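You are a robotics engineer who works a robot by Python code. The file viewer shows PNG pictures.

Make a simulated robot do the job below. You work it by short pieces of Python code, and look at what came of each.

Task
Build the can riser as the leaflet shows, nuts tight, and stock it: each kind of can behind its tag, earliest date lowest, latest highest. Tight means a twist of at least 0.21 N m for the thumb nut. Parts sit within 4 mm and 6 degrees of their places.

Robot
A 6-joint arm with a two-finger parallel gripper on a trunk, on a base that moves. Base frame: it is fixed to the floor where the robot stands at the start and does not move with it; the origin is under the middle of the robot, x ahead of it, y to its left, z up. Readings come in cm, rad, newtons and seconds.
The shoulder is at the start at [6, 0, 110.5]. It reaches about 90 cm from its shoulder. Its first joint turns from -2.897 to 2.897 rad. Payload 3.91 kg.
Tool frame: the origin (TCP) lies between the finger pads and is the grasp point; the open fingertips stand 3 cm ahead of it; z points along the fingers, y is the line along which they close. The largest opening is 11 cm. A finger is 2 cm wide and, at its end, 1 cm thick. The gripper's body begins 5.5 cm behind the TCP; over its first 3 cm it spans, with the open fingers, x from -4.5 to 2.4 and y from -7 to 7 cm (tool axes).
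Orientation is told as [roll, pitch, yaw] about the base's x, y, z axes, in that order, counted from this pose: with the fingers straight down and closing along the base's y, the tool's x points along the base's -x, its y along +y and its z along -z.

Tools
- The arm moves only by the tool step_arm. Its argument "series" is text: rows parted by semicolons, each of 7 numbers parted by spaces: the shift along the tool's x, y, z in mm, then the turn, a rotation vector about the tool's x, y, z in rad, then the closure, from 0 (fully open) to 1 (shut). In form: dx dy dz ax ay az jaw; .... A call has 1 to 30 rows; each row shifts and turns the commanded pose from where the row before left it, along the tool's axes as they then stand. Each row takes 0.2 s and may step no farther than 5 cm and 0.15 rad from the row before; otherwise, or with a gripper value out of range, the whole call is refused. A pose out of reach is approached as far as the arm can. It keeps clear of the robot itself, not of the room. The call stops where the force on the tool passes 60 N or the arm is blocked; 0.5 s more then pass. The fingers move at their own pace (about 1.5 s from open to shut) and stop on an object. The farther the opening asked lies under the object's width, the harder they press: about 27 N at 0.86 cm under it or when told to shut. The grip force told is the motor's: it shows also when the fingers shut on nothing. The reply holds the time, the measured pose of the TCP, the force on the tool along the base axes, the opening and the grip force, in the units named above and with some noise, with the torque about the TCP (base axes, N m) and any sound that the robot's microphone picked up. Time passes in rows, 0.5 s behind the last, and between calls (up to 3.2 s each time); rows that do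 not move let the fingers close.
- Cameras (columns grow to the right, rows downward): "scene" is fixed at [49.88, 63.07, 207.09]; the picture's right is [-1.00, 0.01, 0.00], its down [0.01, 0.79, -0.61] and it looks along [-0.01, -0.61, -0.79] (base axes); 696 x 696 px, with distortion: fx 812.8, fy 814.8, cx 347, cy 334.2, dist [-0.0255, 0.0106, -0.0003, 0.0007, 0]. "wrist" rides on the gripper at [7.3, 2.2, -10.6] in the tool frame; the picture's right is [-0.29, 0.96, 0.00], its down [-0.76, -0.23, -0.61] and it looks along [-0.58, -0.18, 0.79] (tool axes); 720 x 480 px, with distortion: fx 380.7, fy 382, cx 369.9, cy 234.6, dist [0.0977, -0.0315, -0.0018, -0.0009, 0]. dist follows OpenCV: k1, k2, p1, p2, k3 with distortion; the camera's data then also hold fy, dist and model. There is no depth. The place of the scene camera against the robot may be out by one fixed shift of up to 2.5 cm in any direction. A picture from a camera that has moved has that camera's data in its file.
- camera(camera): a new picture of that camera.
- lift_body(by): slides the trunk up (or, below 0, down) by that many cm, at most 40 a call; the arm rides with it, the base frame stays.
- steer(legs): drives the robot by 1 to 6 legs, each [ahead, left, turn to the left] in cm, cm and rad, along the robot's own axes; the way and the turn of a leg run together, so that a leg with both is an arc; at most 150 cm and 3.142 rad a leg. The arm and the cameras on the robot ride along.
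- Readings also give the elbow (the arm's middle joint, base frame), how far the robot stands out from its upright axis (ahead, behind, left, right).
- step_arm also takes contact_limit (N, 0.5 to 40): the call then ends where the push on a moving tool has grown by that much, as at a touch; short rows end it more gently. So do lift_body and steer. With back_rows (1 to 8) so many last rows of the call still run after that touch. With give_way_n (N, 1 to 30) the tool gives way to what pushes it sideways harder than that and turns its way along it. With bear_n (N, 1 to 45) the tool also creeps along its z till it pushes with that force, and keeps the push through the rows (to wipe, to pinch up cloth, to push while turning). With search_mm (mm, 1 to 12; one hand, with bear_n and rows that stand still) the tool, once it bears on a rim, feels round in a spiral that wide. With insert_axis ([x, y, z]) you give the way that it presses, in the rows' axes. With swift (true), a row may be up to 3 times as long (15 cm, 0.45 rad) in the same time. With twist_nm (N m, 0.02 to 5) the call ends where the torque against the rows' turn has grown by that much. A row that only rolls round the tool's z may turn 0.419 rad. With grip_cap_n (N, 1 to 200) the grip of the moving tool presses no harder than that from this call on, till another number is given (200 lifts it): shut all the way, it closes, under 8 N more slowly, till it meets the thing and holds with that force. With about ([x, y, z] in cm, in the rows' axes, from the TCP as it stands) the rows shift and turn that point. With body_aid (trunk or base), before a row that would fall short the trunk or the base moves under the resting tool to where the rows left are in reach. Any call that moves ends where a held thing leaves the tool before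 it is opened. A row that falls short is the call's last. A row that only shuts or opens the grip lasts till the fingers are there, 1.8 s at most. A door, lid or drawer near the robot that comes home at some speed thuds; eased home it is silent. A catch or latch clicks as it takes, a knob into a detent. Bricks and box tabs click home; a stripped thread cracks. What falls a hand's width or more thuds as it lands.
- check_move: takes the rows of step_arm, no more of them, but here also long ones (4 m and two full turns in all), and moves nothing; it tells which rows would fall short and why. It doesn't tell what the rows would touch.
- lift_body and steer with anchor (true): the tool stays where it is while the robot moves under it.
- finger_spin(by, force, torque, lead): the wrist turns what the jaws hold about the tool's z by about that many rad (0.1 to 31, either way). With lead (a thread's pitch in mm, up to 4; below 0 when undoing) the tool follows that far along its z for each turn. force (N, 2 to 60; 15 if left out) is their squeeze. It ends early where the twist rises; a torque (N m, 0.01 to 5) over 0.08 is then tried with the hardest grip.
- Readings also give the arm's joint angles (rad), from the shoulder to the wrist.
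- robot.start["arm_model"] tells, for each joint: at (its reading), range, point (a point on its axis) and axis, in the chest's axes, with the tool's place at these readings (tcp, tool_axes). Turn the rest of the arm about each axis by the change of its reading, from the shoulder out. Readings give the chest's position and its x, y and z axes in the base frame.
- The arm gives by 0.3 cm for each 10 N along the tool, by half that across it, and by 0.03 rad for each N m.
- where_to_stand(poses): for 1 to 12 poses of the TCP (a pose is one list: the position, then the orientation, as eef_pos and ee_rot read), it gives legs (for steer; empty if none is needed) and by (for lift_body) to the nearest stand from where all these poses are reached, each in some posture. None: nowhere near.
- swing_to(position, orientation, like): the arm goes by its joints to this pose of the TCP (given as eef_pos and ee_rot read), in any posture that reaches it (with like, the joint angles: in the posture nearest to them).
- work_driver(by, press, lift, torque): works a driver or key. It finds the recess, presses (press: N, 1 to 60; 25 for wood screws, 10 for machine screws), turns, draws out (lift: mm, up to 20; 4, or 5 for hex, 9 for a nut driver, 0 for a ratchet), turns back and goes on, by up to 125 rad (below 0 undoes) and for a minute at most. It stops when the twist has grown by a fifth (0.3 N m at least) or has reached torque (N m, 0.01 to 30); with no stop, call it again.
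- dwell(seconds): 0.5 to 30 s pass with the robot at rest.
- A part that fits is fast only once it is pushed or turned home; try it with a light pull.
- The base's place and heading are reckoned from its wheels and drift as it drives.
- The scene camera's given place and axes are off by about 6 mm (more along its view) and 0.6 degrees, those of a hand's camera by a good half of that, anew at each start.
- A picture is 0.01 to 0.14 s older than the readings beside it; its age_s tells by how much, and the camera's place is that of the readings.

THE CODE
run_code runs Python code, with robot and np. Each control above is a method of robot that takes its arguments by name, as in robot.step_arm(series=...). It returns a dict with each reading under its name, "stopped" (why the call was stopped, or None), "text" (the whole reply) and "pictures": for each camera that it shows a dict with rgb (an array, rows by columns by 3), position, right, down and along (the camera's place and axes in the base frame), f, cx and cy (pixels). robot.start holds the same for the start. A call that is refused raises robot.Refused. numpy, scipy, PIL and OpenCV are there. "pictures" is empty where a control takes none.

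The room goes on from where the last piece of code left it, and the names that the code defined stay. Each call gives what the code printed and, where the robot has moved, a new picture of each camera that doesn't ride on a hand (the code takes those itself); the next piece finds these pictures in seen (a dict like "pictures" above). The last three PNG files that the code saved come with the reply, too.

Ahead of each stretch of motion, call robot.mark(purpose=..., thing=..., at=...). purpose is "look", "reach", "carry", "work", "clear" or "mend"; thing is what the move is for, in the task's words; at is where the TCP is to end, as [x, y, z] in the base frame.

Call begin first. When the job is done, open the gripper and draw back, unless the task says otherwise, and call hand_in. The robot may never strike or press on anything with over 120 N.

Request:
begin()

```text
The code runs in /workdir/runs/start0.
time: 0.0
eef_pos: [39.38, 23.49, 119.18]
ee_rot: [-0.003, -0.001, 0.0]
ft_force: [-0.9, 0.6, -0.9]
ft_torque: [0.01, -0.02, -0.02]
grip_width: 11.01
grasp_force: 0.1
joint angles: [-0.609, 0.29, 0.0, 1.382, 0.0, 1.47, 0.609]
elbow: [12.17, 4.35, 146.41]
trunk travel left (down, up): [-54.5, 4.5]
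robot x, y, heading: [-0.23, 0.15, 0.001]
stands out: [44.7, 29.6, 30.4, 29.6]
chest position: [-0.02, 0.12, 110.56]
chest axes: [[1.0, 0.0, -0.0004], [0.0, 1.0, -0.0009], [0.0004, 0.0009, 1.0]]
at 0 s; pictures: scene
```

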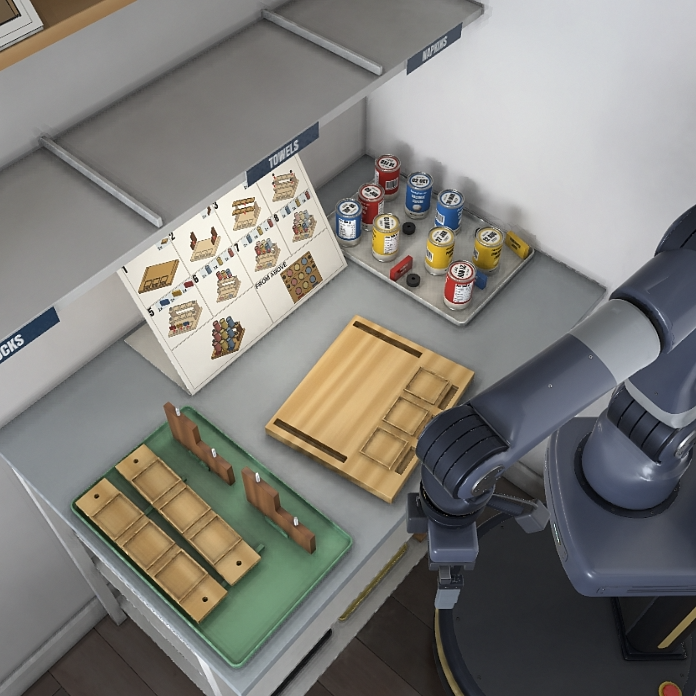

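```python
import pprint
from PIL import Image
s=robot.start
for k,v in s.items():
    if k!='pictures': print(k, v)
for k,p in s['pictures'].items():
    print(k,{a:b for a,b in p.items() if a!='rgb'})
r=robot.camera(camera='wrist')
print(r['text'])
p=r['pictures']['wrist']
print({a:b for a,b in p.items() if a!='rgb'})
Image.fromarray(p['rgb']).save('w0.png')
sc=s['pictures']['scene']['rgb']
Image.fromarray(sc).crop((110,130,370,410)).resize((1040,1120),Image.LANCZOS).save('leaf.png')
Image.fromarray(sc).crop((310,130,560,340)).resize((1250,1050),Image.LANCZOS).save('cans.png')
```

```text
stopped None
text time: 0.0
eef_pos: [39.38, 23.49, 119.18]
ee_rot: [-0.003, -0.001, 0.0]
ft_force: [-0.9, 0.6, -0.9]
ft_torque: [0.01, -0.02, -0.02]
grip_width: 11.01
grasp_force: 0.1
joint angles: [-0.609, 0.29, 0.0, 1.382, 0.0, 1.47, 0.609]
elbow: [12.17, 4.35, 146.41]
trunk travel left (down, up): [-54.5, 4.5]
robot x, y, heading: [-0.23, 0.15, 0.001]
stands out: [44.7, 29.6, 30.4, 29.6]
chest position: [-0.02, 0.12, 110.56]
chest axes: [[1.0, 0.0, -0.0004], [0.0, 1.0, -0.0009], [0.0004, 0.0009, 1.0]]
time 0.0
eef_pos [39.38, 23.49, 119.18]
ee_rot [-0.003, -0.001, 0.0]
ft_force [-0.9, 0.6, -0.9]
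ft_torque [0.01, -0.02, -0.02]
grip_width 11.01
grasp_force 0.1
joint angles [-0.609, 0.29, 0.0, 1.382, 0.0, 1.47, 0.609]
elbow [12.17, 4.35, 146.41]
trunk travel left (down, up) [-54.5, 4.5]
robot x, y, heading [-0.23, 0.15, 0.001]
stands out [44.7, 29.6, 30.4, 29.6]
chest position [-0.02, 0.12, 110.56]
chest axes [[1.0, 0.0, -0.0004], [0.0, 1.0, -0.0009], [0.0004, 0.0009, 1.0]]
arm_model {'at': [-0.60982, 0.28972, 0.0, 1.38213, 0.0, 1.46974, 0.60982], 'range': [[-2.86234, 2.86234], [-1.46608, 2.05949], [0.0, 0.0], [0.03491, 2.6529], [-2.86234, 2.86234], [-2.00713, 2.00713], [-3.00197, 3.00197]], 'point': [[5.97, -0.08, -16.54], [5.96, -0.1, 0.02], [8.51, 1.68, 10.49], [12.11, 4.18, 35.76], [20.64, 10.14, 31.7], [39.27, 23.16, 29.42], [39.27, 23.16, 22.42]], 'axis': [[0.0004, 0.0009, -1.0], [-0.5727, 0.8197, 0.0005], [0.0, 0.0, 0.0], [-0.5727, 0.8197, 0.0005], [0.8156, 0.5699, -0.1], [-0.5727, 0.8197, 0.0005], [0.0005, 0.0009, -1.0]], 'slides': [False, False, False, False, False, False, False], 'tcp': [39.28, 23.18, 8.92], 'tool_axes': [[-1.0, 0.0, -0.0005], [0.0, 1.0, 0.0009], [0.0005, 0.0009, -1.0]]}
scene {'position': array([ 49.88,  63.07, 207.09]), 'right': array([-0.9999,  0.0113,  0.    ]), 'down': array([ 0.0089,  0.7896, -0.6136]), 'along': array([-0.0069, -0.6135, -0.7897]), 'f': 812.8, 'cx': 347.0, 'cy': 334.2, 'fy': 814.8, 'dist': array([-0.0255,  0.0106, -0.0003,  0.0007,  0.    ]), 'model': 'radial', 'age_s': 0.112}
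wrist {'position': array([ 31.96,  25.46, 129.86]), 'right': array([2.90e-01, 9.57e-01, 4.00e-04]), 'down': array([ 0.7592, -0.2304,  0.6088]), 'along': array([ 0.5826, -0.1763, -0.7933]), 'f': 380.7, 'cx': 369.9, 'cy': 234.6, 'fy': 382.0, 'dist': array([ 0.0977, -0.0315, -0.0018, -0.0009,  0.    ]), 'model': 'radial', 'age_s': 0.13}
taken
{'position': array([ 31.96,  25.46, 129.86]), 'right': array([2.90e-01, 9.57e-01, 4.00e-04]), 'down': array([ 0.7592, -0.2304,  0.6088]), 'along': array([ 0.5826, -0.1763, -0.7933]), 'f': 380.7, 'cx': 369.9, 'cy': 234.6, 'fy': 382.0, 'dist': array([ 0.0977, -0.0315, -0.0018, -0.0009,  0.    ]), 'model': 'radial', 'age_s': 0.13}
at 0 s; pictures: w0.png, leaf.png, cans.png
```

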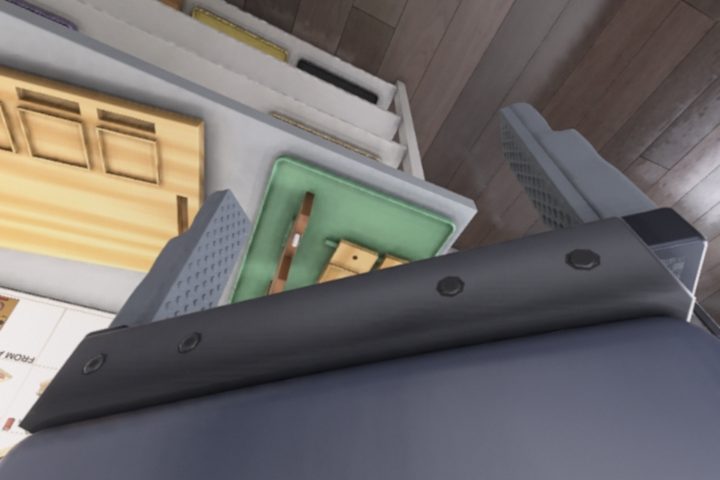

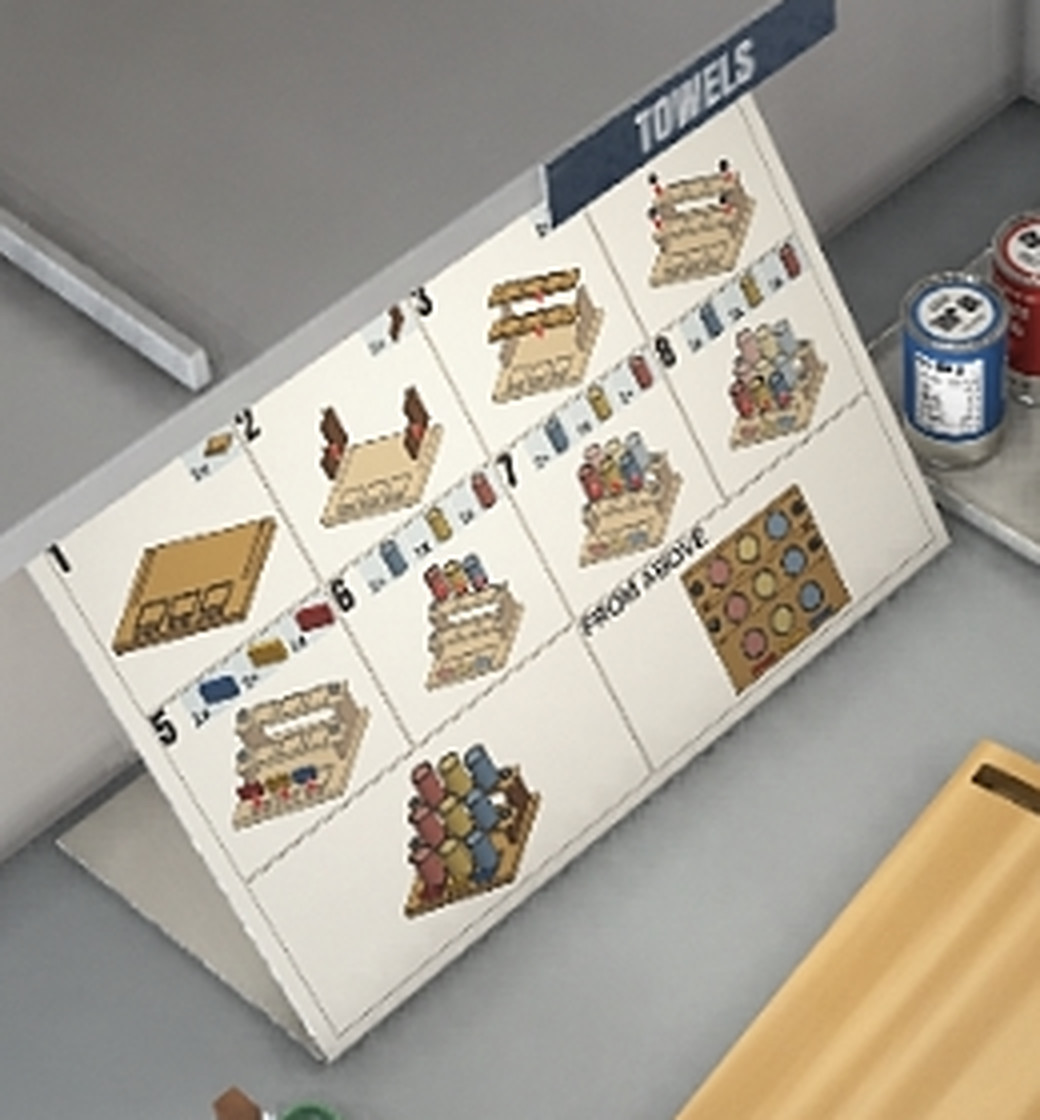

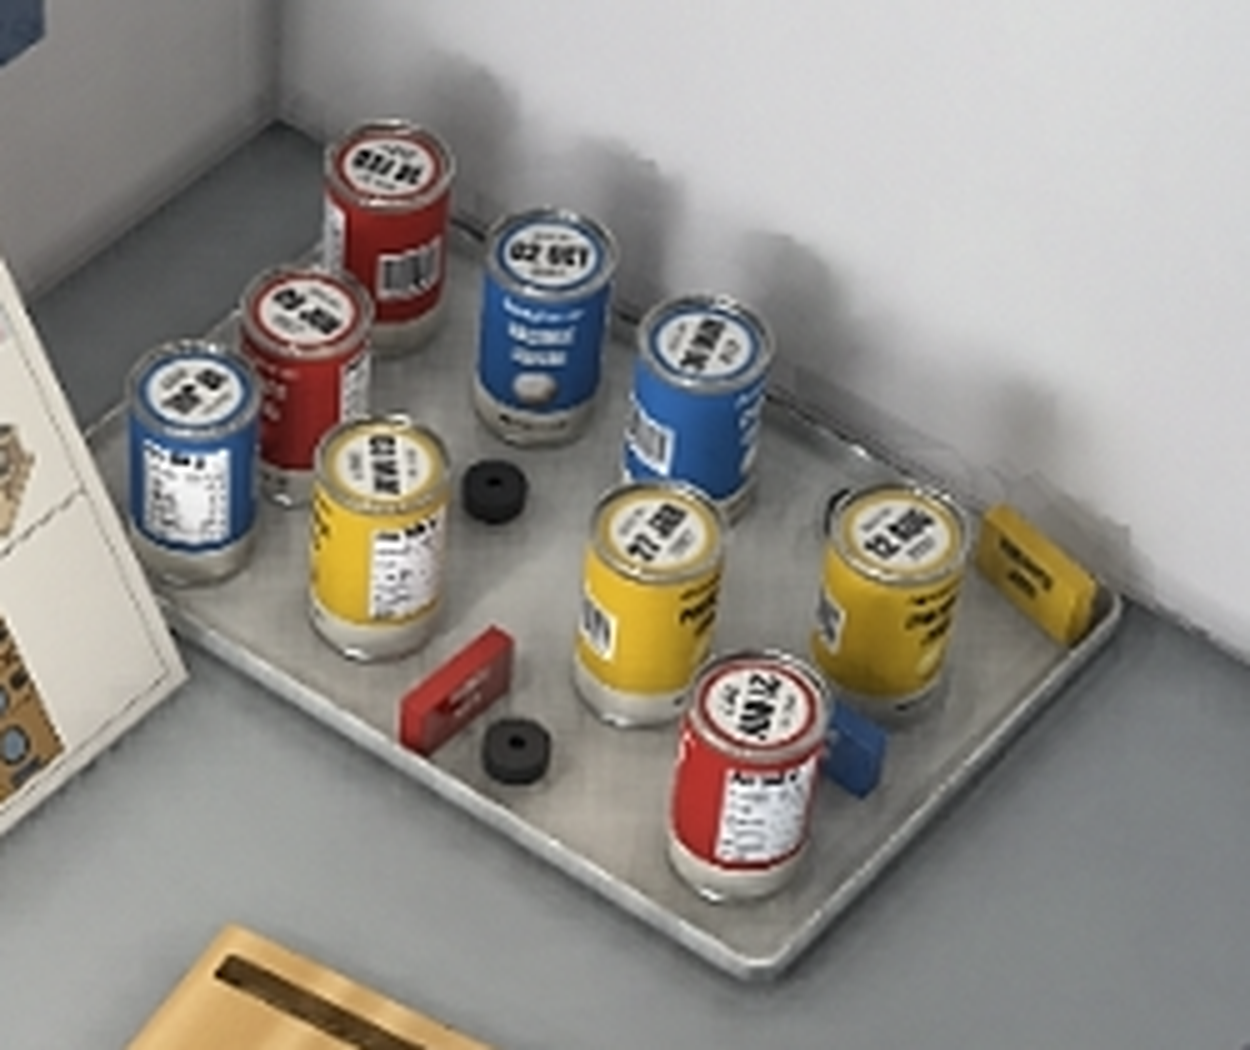

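```python
import cv2, numpy as np
from scipy.spatial.transform import Rotation as Rot
from scipy.optimize import least_squares
np.set_printoptions(precision=3,suppress=True,linewidth=160)
def K(p): return np.array([[p['f'],0,p['cx']],[0,p['fy'],p['cy']],[0,0,1.]])
def RC(p):
    M=np.array([p['right'],p['down'],p['along']],float).T
    u,_,vt=np.linalg.svd(M); return u@vt
def ray(p,u,v):
    n=cv2.undistortPointsIter(np.array([[[u,v]]],float),K(p),np.array(p['dist'],float),None,None,(3,50,1e-9))[0,0]
    d=RC(p)@np.array([n[0],n[1],1.]); return np.array(p['position'],float),d/np.linalg.norm(d)
def onz(p,u,v,z):
    o,d=ray(p,u,v); return o+d*(z-o[2])/d[2]
def proj(p,X):
    X=np.atleast_2d(np.array(X,float)); Xc=(X-np.array(p['position']))@RC(p)
    uv,_=cv2.projectPoints(Xc,np.zeros(3),np.zeros(3),K(p),np.array(p['dist'],float)); return uv[:,0]
def tri(obs):
    A=np.zeros((3,3));b=np.zeros(3)
    for p,u,v in obs:
        o,d=ray(p,u,v);M=np.eye(3)-np.outer(d,d);A+=M;b+=M@o
    X=np.linalg.solve(A,b)
    return X,[np.round(proj(p,X)[0]-[u,v],1) for p,u,v in obs]
def snap(cam,n=6):
    ps=[robot.camera(camera=cam)['pictures'][cam] for _ in range(n)]
    p=dict(ps[-1]); p['rgb']=np.mean([q['rgb'].astype(float) for q in ps],0).round().astype(np.uint8)
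    for k in ('position','right','down','along'): p[k]=np.mean([q[k] for q in ps],0)
    return p
from PIL import ImageDraw
def crop(p,box,sc,name,grid=10,pts=None,gain=1.0):
    im=Image.fromarray(np.clip(p['rgb']*gain,0,255).astype(np.uint8)).crop(box); im=im.resize((im.width*sc,im.height*sc),Image.BICUBIC)
    d=ImageDraw.Draw(im)
    if grid:
        for x in range((box[0]//grid+1)*grid,box[2],grid):
            X=(x-box[0]+.5)*sc; d.line([X,0,X,8],fill=(255,0,0)); 
            if x%(grid*2)==0: d.text((X-8,10),str(x),fill=(255,0,0))
        for y in range((box[1]//grid+1)*grid,box[3],grid):
            Y=(y-box[1]+.5)*sc; d.line([0,Y,8,Y],fill=(255,0,0)); 
            if y%(grid*2)==0: d.text((10,Y-5),str(y),fill=(255,0,0))
    if pts is not None:
        for u,v in pts:
            X=(u-box[0]+.5)*sc;Y=(v-box[1]+.5)*sc; d.line([X-5,Y,X+5,Y],fill=(255,0,255)); d.line([X,Y-5,X,Y+5],fill=(255,0,255))
    im.save(name)
S0=snap('scene',12); W0=snap('wrist',8)
crop(S0,(60,390,370,680),4,'a.png')
crop(S0,(255,305,485,515),5,'b.png')
crop(W0,(0,50,490,320),3,'c.png')
```

```text
at 0 s; pictures: a.png, b.png, c.png
```

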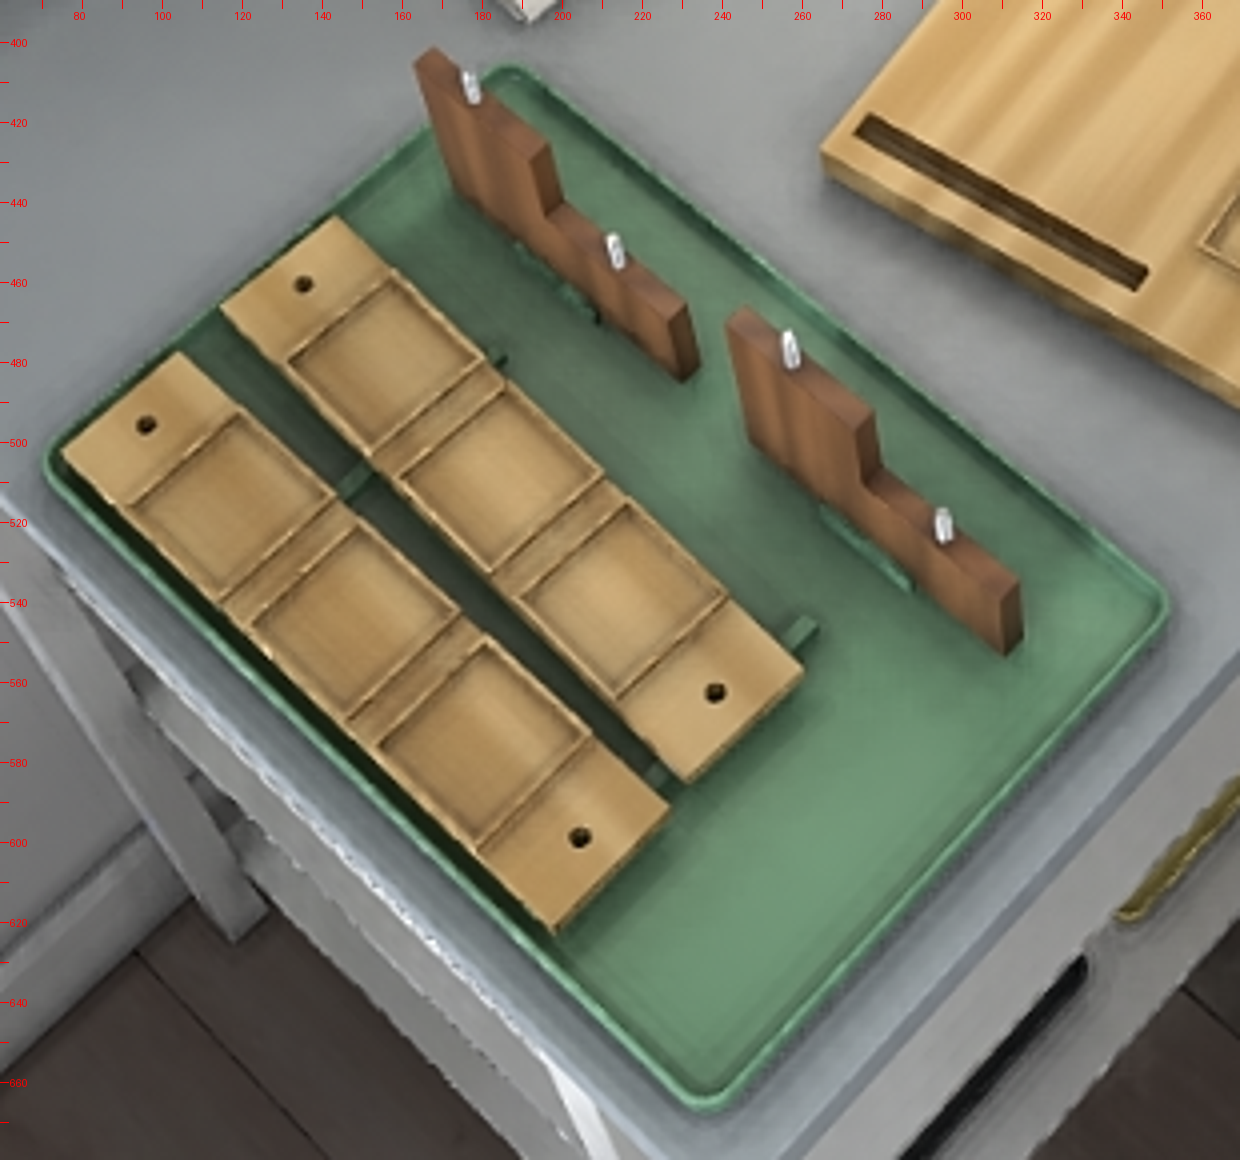

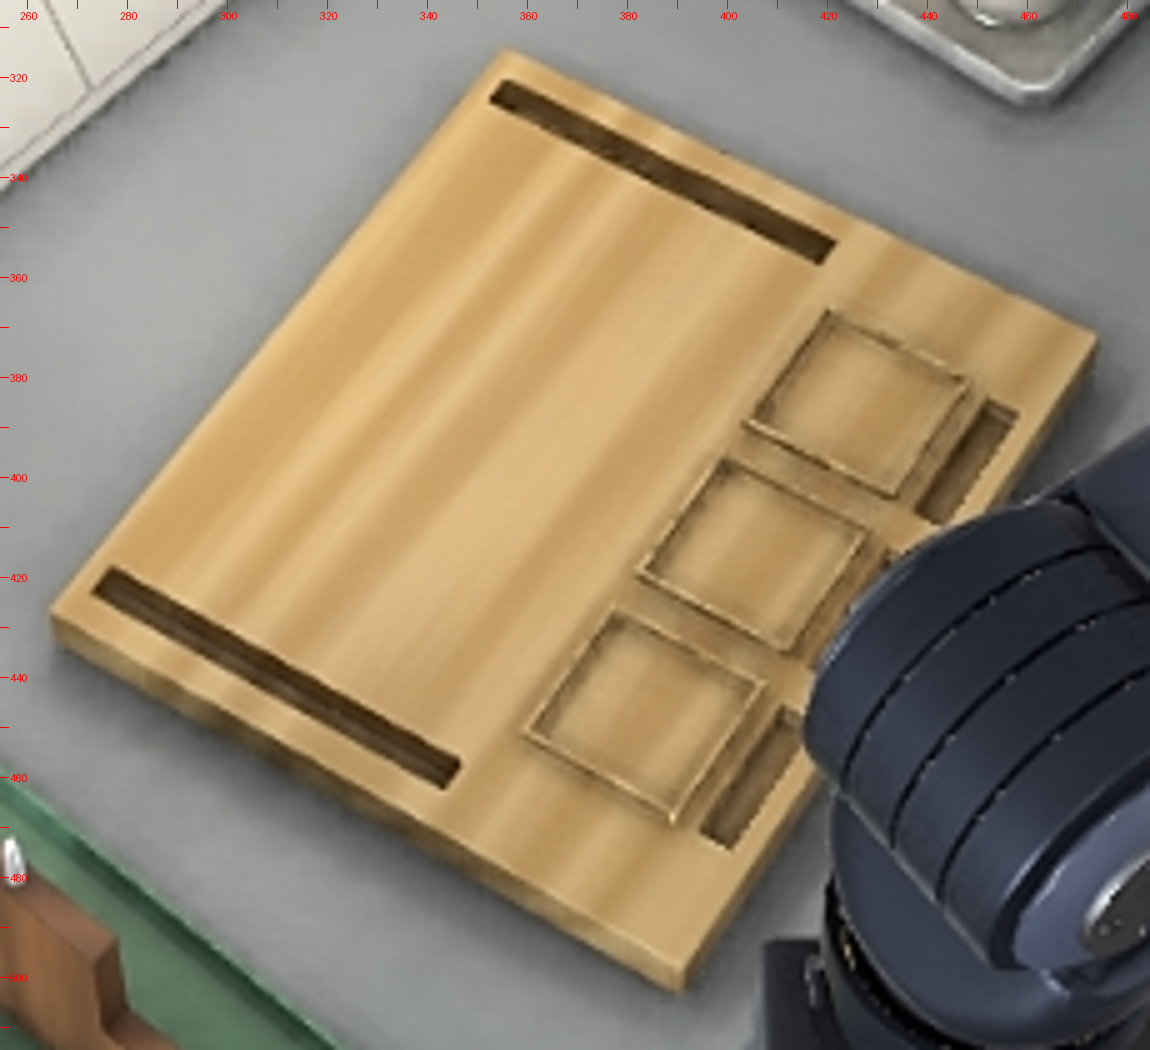

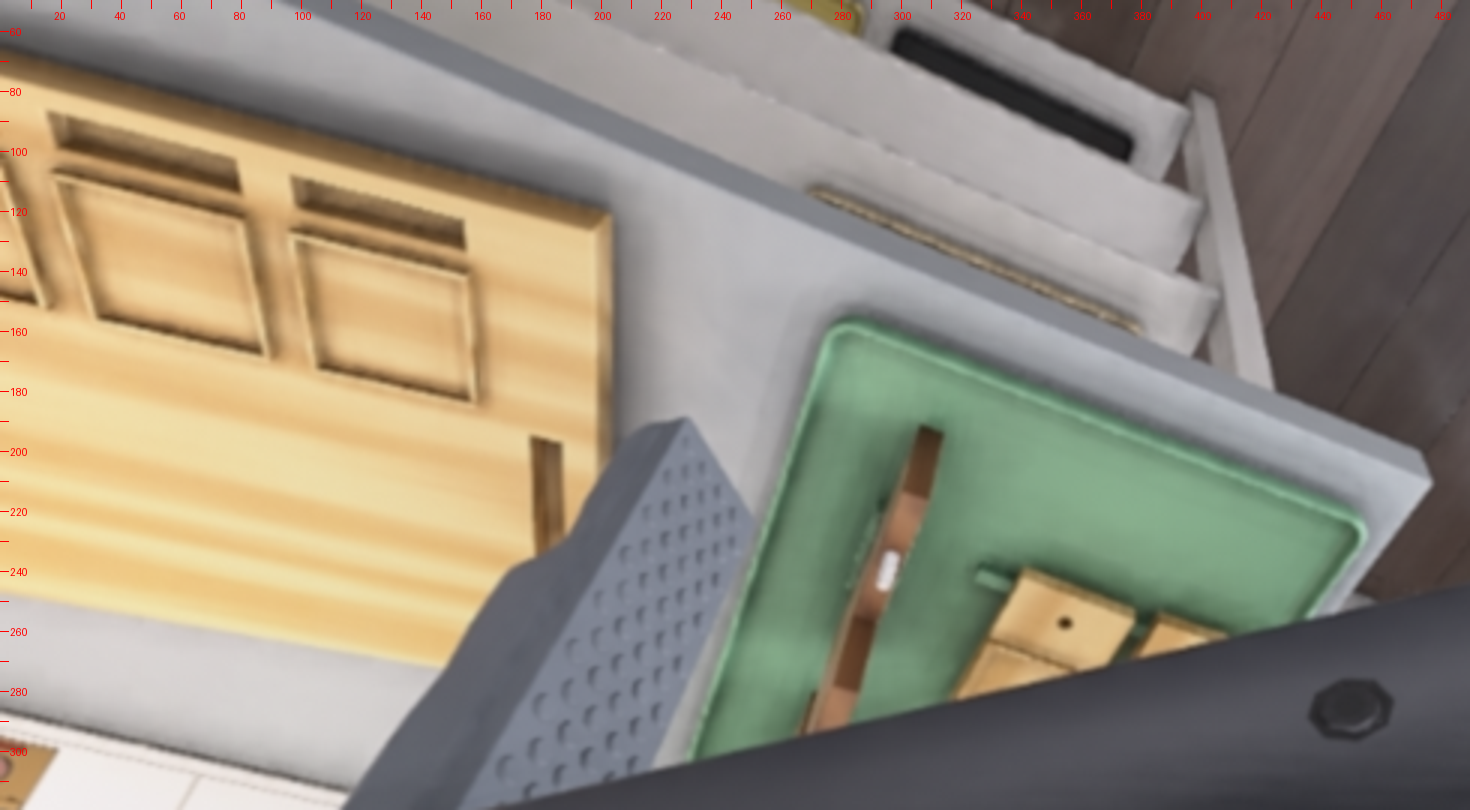

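```python
pairs={'board corner':((391,497.5),(197.5,126)),
 'slot end out':((343.5,462.5),(186.5,197.5)),'slot end in':((346.7,456.5),(176,194.5)),
 'hole':((238.3,562.3),(354,257)),
 'shelf corner':((260.5,557),(340.5,239)),
 'stud top':((295,518),(295,244)),
 'pocket c':((359.5,451),(157.5,183.5)),'pocket d':((389,468.5),(155.5,141)),
 'tagslot':((400,474.5),(154,123)),
 'tray':((236,665.5),(454,227)),
 }
for k,(a,b) in pairs.items():
    print(k,*tri([(S0,*a),(W0,*b)]))
```

```text
board corner [42.146  4.013 89.939] [array([ 0.6, -4.2]), array([ 6.5, -1.6])]
slot end out [49.543 -2.197 89.999] [array([ 1.1, -3.5]), array([ 5.5, -1. ])]
slot end in [49.005 -3.439 89.644] [array([ 1.1, -3.2]), array([ 5.1, -0.8])]
hole [66.181 13.302 87.293] [array([-0.6, -4.8]), array([ 4.1, -2.8])]
shelf corner [62.848 12.315 86.776] [array([-0.5, -4.5]), array([ 4. , -2.6])]
stud top [57.134  9.012 93.582] [array([ 0. , -4.7]), array([ 5.2, -2.7])]
pocket c [46.87  -3.995 90.406] [array([ 1.2, -3.1]), array([ 5.5, -0.5])]
pocket d [42.206 -0.383 91.187] [array([ 1.3, -3.7]), array([ 6.9, -0.4])]
tagslot [40.506  0.749 91.278] [array([ 1.3, -3.7]), array([ 7.2, -0.4])]
tray [65.872 28.257 85.934] [array([-2.3, -5.4]), array([ 4.2, -4.1])]
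at 0 s; pictures: none, as the robot has not moved
```

```python
def topview(p,z,xr,yr,sc,name,grid=5,pts=None):
    # picture: up = +x, left = +y
    xs=np.arange(xr[1],xr[0],-1/sc); ys=np.arange(yr[1],yr[0],-1/sc)
    X,Y=np.meshgrid(xs,ys,indexing='ij')
    P=np.stack([X.ravel(),Y.ravel(),np.full(X.size,z)],1)
    Xc=(P-np.array(p['position']))@RC(p)
    x=Xc[:,0]/Xc[:,2];y=Xc[:,1]/Xc[:,2];k1,k2,p1,p2,k3=p['dist'];r2=x*x+y*y
    f=1+k1*r2+k2*r2**2+k3*r2**3
    u=p['f']*(x*f+2*p1*x*y+p2*(r2+2*x*x))+p['cx'];v=p['fy']*(y*f+p1*(r2+2*y*y)+2*p2*x*y)+p['cy']
    bad=(Xc[:,2]<0)|(r2>2);u[bad]=-10
    im=cv2.remap(p['rgb'],u.reshape(X.shape).astype(np.float32),v.reshape(X.shape).astype(np.float32),cv2.INTER_CUBIC)
    im=Image.fromarray(im);d=ImageDraw.Draw(im)
    if grid:
        for gx in np.arange(np.ceil(xr[0]/grid)*grid,xr[1],grid):
            r=(xr[1]-gx)*sc; d.text((2,r-5),'%g'%gx,fill=(255,0,0))
            for gy in np.arange(np.ceil(yr[0]/grid)*grid,yr[1],grid):
                c=(yr[1]-gy)*sc; d.ellipse([c-1,r-1,c+1,r+1],fill=(255,0,0))
        for gy in np.arange(np.ceil(yr[0]/grid)*grid,yr[1],grid):
            d.text(((yr[1]-gy)*sc-6,2),'%g'%gy,fill=(255,0,0))
    if pts is not None:
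        for q in pts:
            r=(xr[1]-q[0])*sc;c=(yr[1]-q[1])*sc; d.line([c-5,r,c+5,r],fill=(255,0,255)); d.line([c,r-5,c,r+5],fill=(255,0,255))
    if name: im.save(name)
    return im
topview(S0,87,(-10,110),(-90,40),9,'a.png',10)
t=np.array([39.38,23.49,119.18])
pts=proj(S0,[t+[sx,sy,-3] for sx in(-1,1) for sy in (5.5,6.5,-5.5,-6.5)]+[np.array(W0['position'])])
print(pts)
crop(S0,(390,470,570,630),6,'b.png',pts=pts)
```

```text
[[444.18  586.126]
 [444.914 594.72 ]
 [436.679 498.372]
 [436.045 490.966]
 [426.722 586.339]
 [427.342 594.937]
 [420.38  498.553]
 [419.844 491.144]
 [515.635 503.498]]
at 0 s; pictures: a.png, b.png
```

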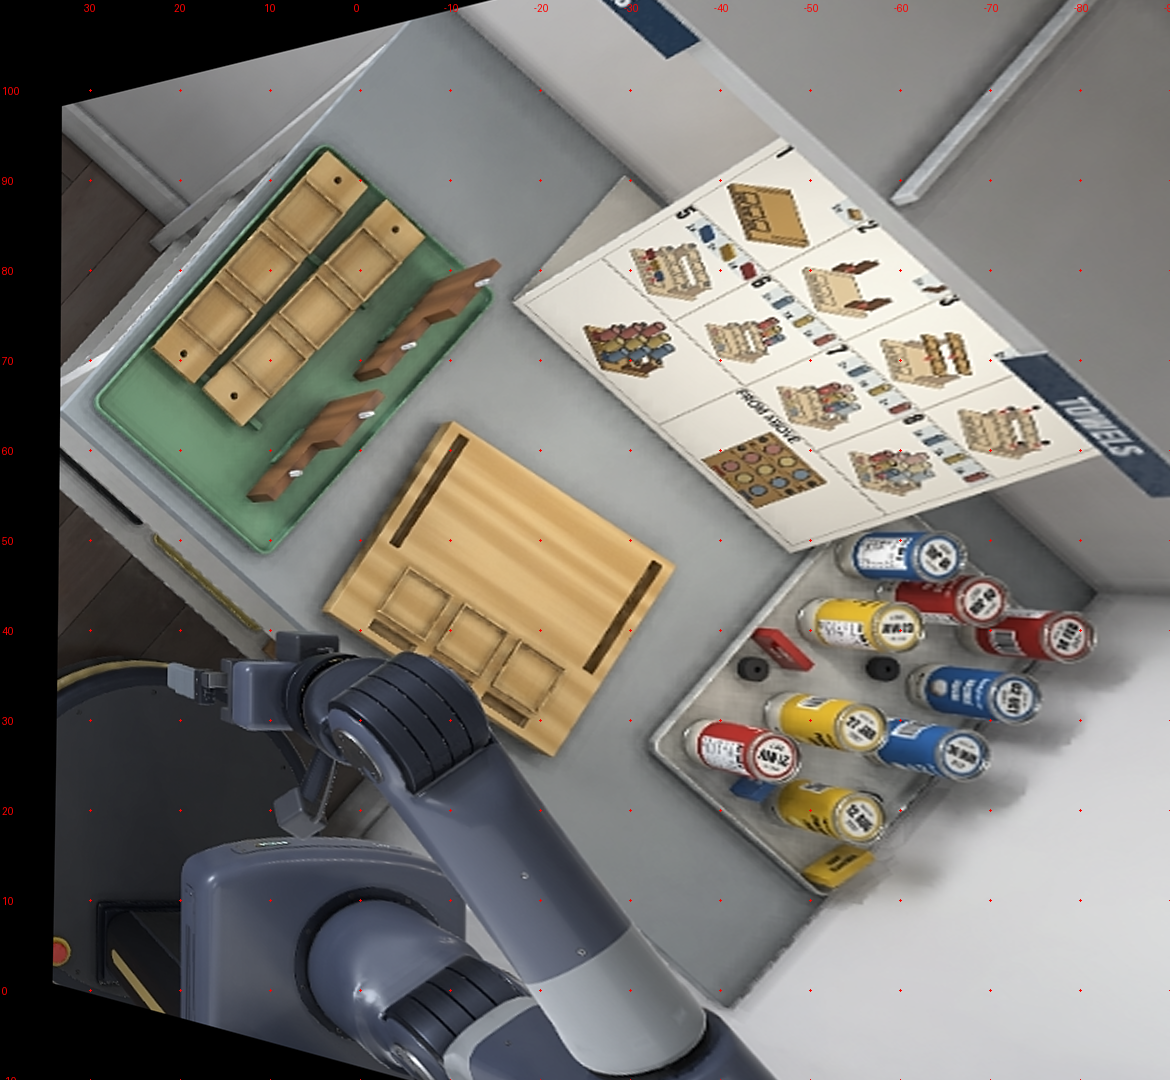

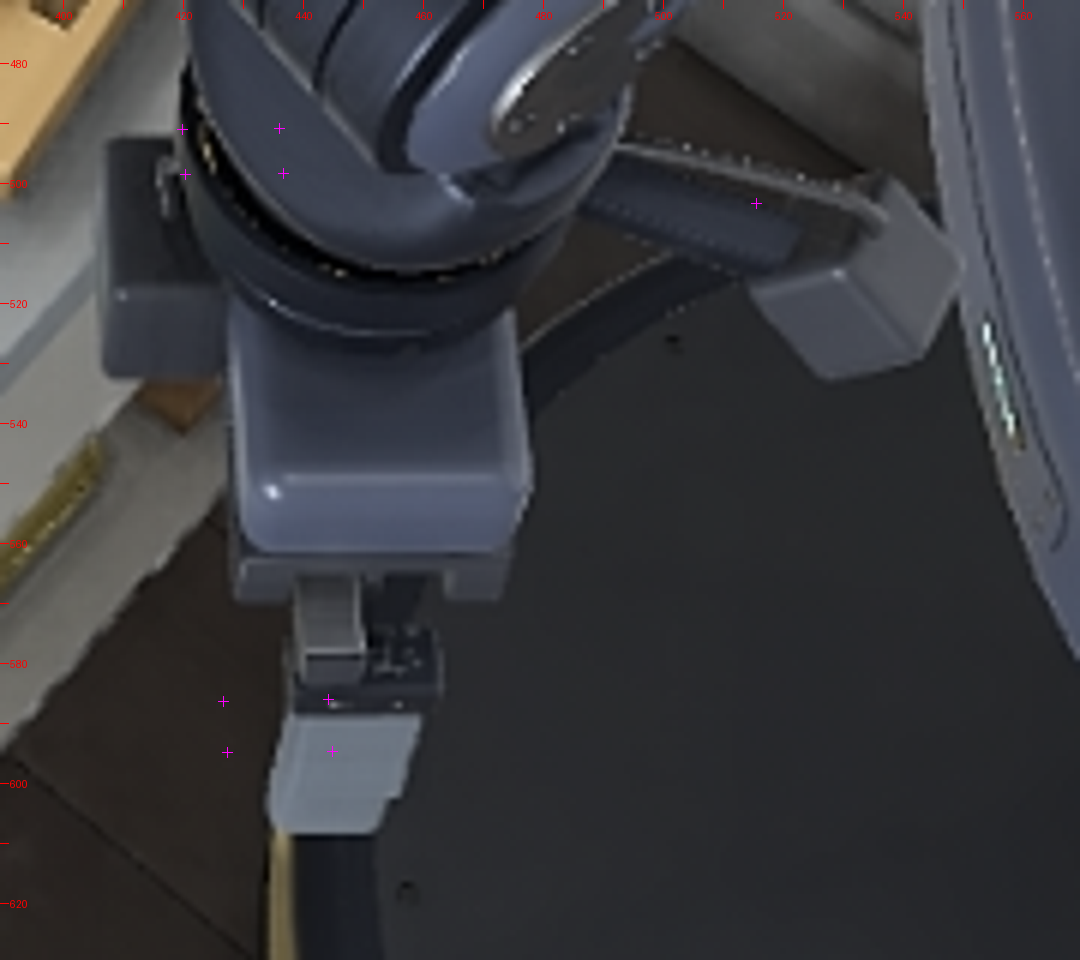

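```python
def adj(p,dt,dr):
    q=dict(p);R=Rot.from_rotvec(dr).as_matrix()@RC(p)
    q['position']=np.array(p['position'])+dt;q['right'],q['down'],q['along']=R.T;return q
def f(x):
    S=adj(S0,x[:3],x[3:6]);r=[]
    for k,(a,b) in pairs.items():
        X,e=tri([(S,*a),(W0,*b)]); r+=list((proj(S,X)[0]-a)/1.)+list((proj(W0,X)[0]-b)/1.5)
    r+=list((proj(S,t+[0,6.5,-3])[0]-[443.5,608])/2)
    r+=list(x[:3]/1.3)+list(x[3:6]/0.006)
    return r
sol=least_squares(f,np.zeros(6));print(sol.x)
S=adj(S0,sol.x[:3],sol.x[3:6])
for k,(a,b) in pairs.items():
    print(k,*tri([(S,*a),(W0,*b)]))
zt=86
for n,uv in dict(fl=(240,697),fr=(607,289),br=(365,154),l=(0,452),back=(124,340),leafL=(191,395),leafR=(347,265)).items(): print(n,onz(S,*uv,zt))
a=onz(S,607,289,zt);b=onz(S,365,154,zt);n=np.cross(b-a,[0,0,1]);n/=np.linalg.norm(n)
o,d=ray(S,484,8);X=o+d*((a-o)@n)/(d@n);print('shelf corner if at wall',X)
for z in (120,130,140,150,160): print(z,onz(S,484,8,z),onz(S,0,330,z))
crop(S0,(300,0,560,170),5,'a.png')
# rectified leaflet
src=np.float32([[115,267],[294,147],[347,265],[191,395]])
dst=np.float32([[20,20],[1380,20],[1380,1000],[20,1000]])
H=cv2.getPerspectiveTransform(src,dst)
im=cv2.warpPerspective(S0['rgb'],H,(1400,1020),flags=cv2.INTER_LANCZOS4);Image.fromarray(im).save('leaf.png')
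```

```text
[ 0.747 -1.032  0.446 -0.003  0.001  0.001]
board corner [42.771  1.817 87.361] [array([-0. ,  0.1]), array([-0.1,  0. ])]
slot end out [50.433 -4.423 87.84 ] [array([ 0., -0.]), array([ 0., -0.])]
slot end in [49.897 -5.798 87.343] [array([-0.1,  0.2]), array([-0.3,  0. ])]
hole [66.85  12.404 86.896] [array([0. , 0.2]), array([-0.2,  0.1])]
shelf corner [63.51  11.377 86.307] [array([0.1, 0.5]), array([-0.5,  0.3])]
stud top [57.91   7.834 92.769] [array([-0. ,  0.1]), array([-0.2,  0.1])]
pocket c [47.726 -6.594 87.817] [array([ 0., -0.]), array([ 0., -0.])]
pocket d [42.896 -3.186 88.026] [array([ 0.1, -0.3]), array([ 0.6, -0. ])]
tagslot [41.115 -2.17  87.82 ] [array([ 0.1, -0.3]), array([ 0.6, -0. ])]
tray [66.209 27.589 86.164] [array([-0.1, -0.2]), array([ 0.1, -0.1])]
fl [65.344 31.882 86.   ]
fr [ -2.232 -43.8    86.   ]
br [ 44.927 -85.237  86.   ]
l [109.254  -7.884  86.   ]
back [ 91.745 -31.88   86.   ]
leafL [ 77.705 -19.33   86.   ]
leafR [ 49.394 -50.696  86.   ]
shelf corner if at wall [ 25.595 -68.25  131.865]
120 [ 21.669 -88.68  120.   ] [ 97.69  -7.49 120.  ]
130 [ 24.978 -71.462 130.   ] [ 92.313   0.453 130.   ]
140 [ 28.286 -54.244 140.   ] [ 86.937   8.396 140.   ]
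150 [ 31.594 -37.026 150.   ] [ 81.561  16.339 150.   ]
160 [ 34.902 -19.808 160.   ] [ 76.184  24.281 160.   ]
at 0 s; pictures: a.png, leaf.png
```

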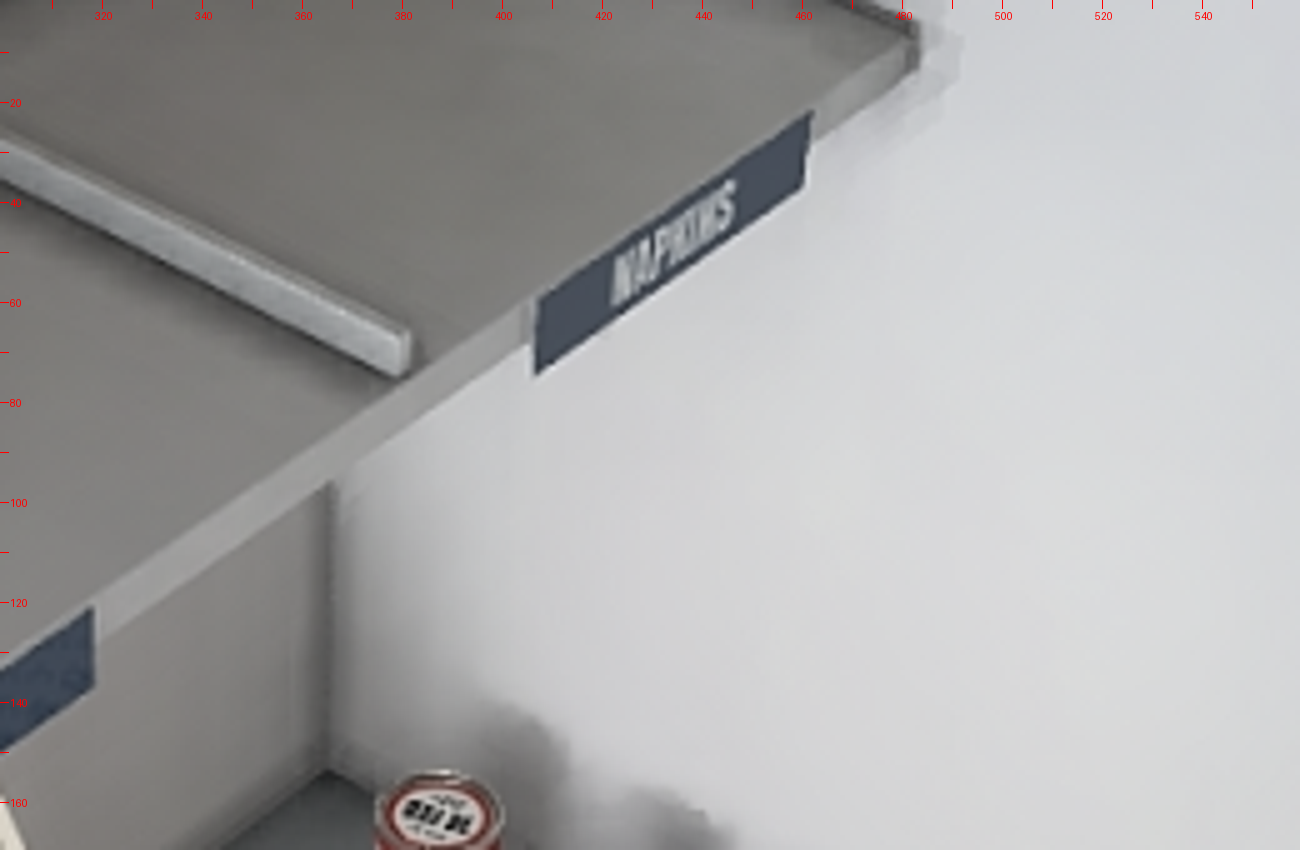

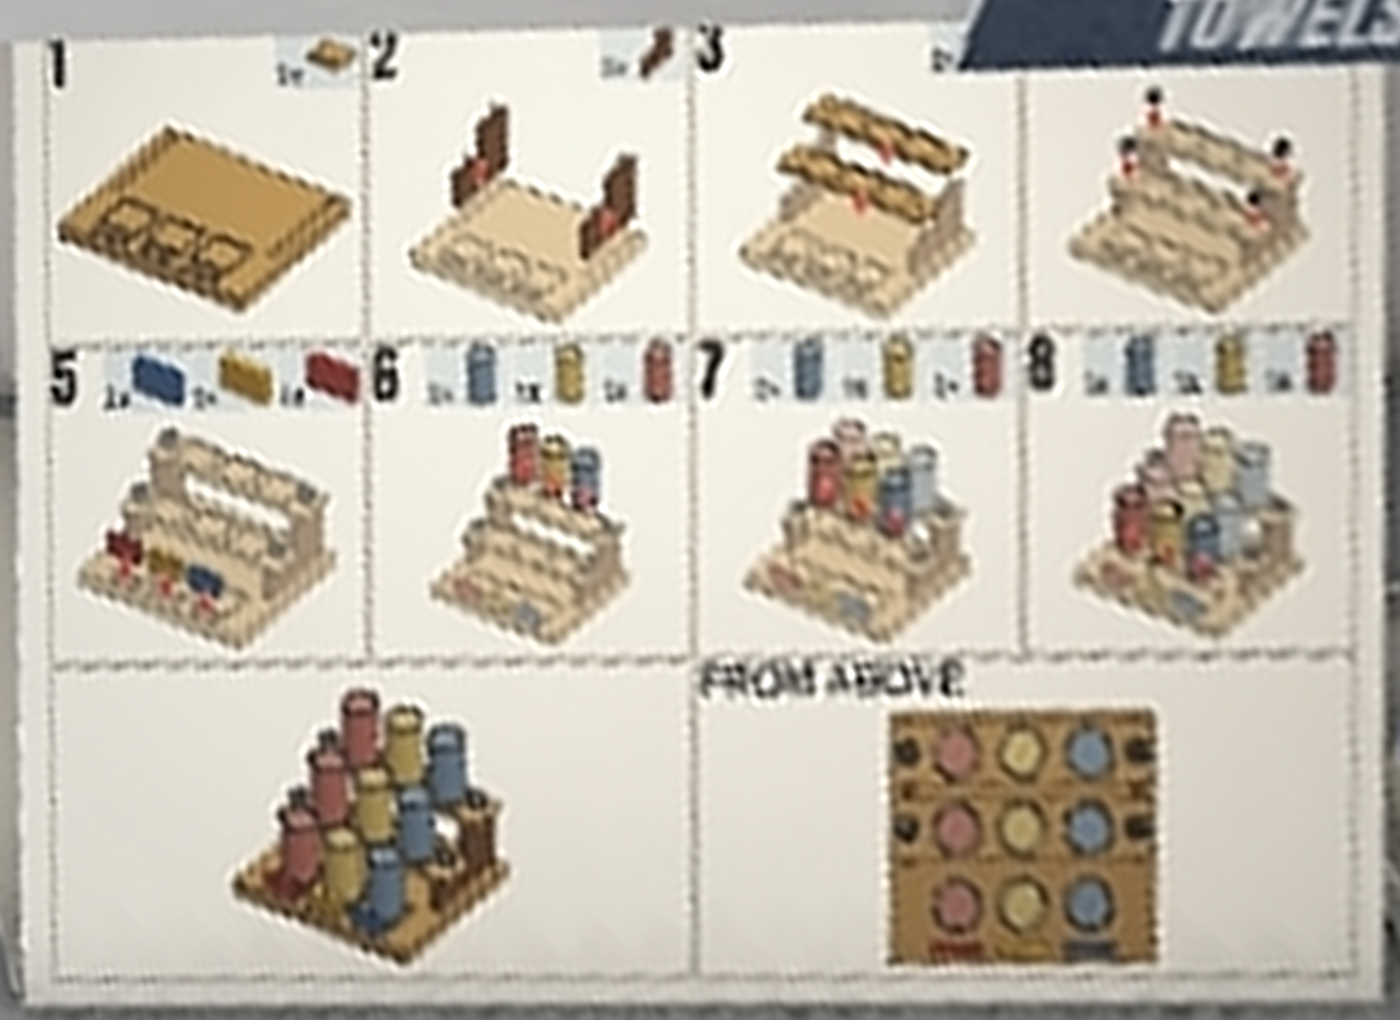

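```python
U=np.array([65.344+2.232,31.882+43.8,0]);U/=np.linalg.norm(U);Wd=np.array([U[1],-U[0],0]);print(U,Wd,np.degrees(np.arctan2(Wd[1],Wd[0])))
def uw(X): X=np.array(X);return np.array([X@U,X@Wd,X[2]])
crop(S0,(200,420,696,696),3,'a.png',gain=1.7,pts=proj(S,[[30*np.cos(a),30*np.sin(a),z] for a in np.arange(-1.5,1.5,.15) for z in (25,)]))
crop(W0,(0,0,490,230),3,'b.png')
# where the cart's left post and the shelf fronts lie
for n,uv in dict(post_foot=(399,81),s3=(395,88),s2=(400,117),s1=(405,148),top=(477,210)).items():
    o,d=ray(W0,*uv); print(n,[uw(o+d*(z-o[2])/d[2]).round(1).tolist() for z in (0,10,20,40,60,86)])
for th in (0,):
  print(robot.where_to_stand(poses=[[81,11,88,0,0,-0.7],[81,11,100,0,0,-0.7],[76,4,88,0,0,-0.7],[45,-20,110,0,0,-0.55]])['text'])
```

```text
[0.666 0.746 0.   ] [ 0.746 -0.666  0.   ] -41.761473151579416
post_foot [[64.5, 36.5, 0.0], [62.6, 34.2, 10.0], [60.8, 31.9, 20.0], [57.0, 27.4, 40.0], [53.3, 22.8, 60.0], [48.5, 16.9, 86.0]]
s3 [[64.3, 38.9, 0.0], [62.5, 36.5, 10.0], [60.6, 34.0, 20.0], [56.9, 29.1, 40.0], [53.2, 24.1, 60.0], [48.4, 17.7, 86.0]]
s2 [[70.3, 46.7, 0.0], [68.0, 43.6, 10.0], [65.6, 40.5, 20.0], [61.0, 34.4, 40.0], [56.4, 28.3, 60.0], [50.4, 20.3, 86.0]]
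s1 [[77.2, 55.9, 0.0], [74.4, 52.1, 10.0], [71.5, 48.4, 20.0], [65.8, 40.8, 40.0], [60.1, 33.3, 60.0], [52.7, 23.4, 86.0]]
top [[116.5, 67.5, 0.0], [110.7, 62.9, 10.0], [104.8, 58.2, 20.0], [93.0, 48.8, 40.0], [81.3, 39.5, 60.0], [66.0, 27.4, 86.0]]
legs: [[22.5, 22.5, 0.0]]
by: 0.0
at 0 s; pictures: scene, a.png, b.png
```

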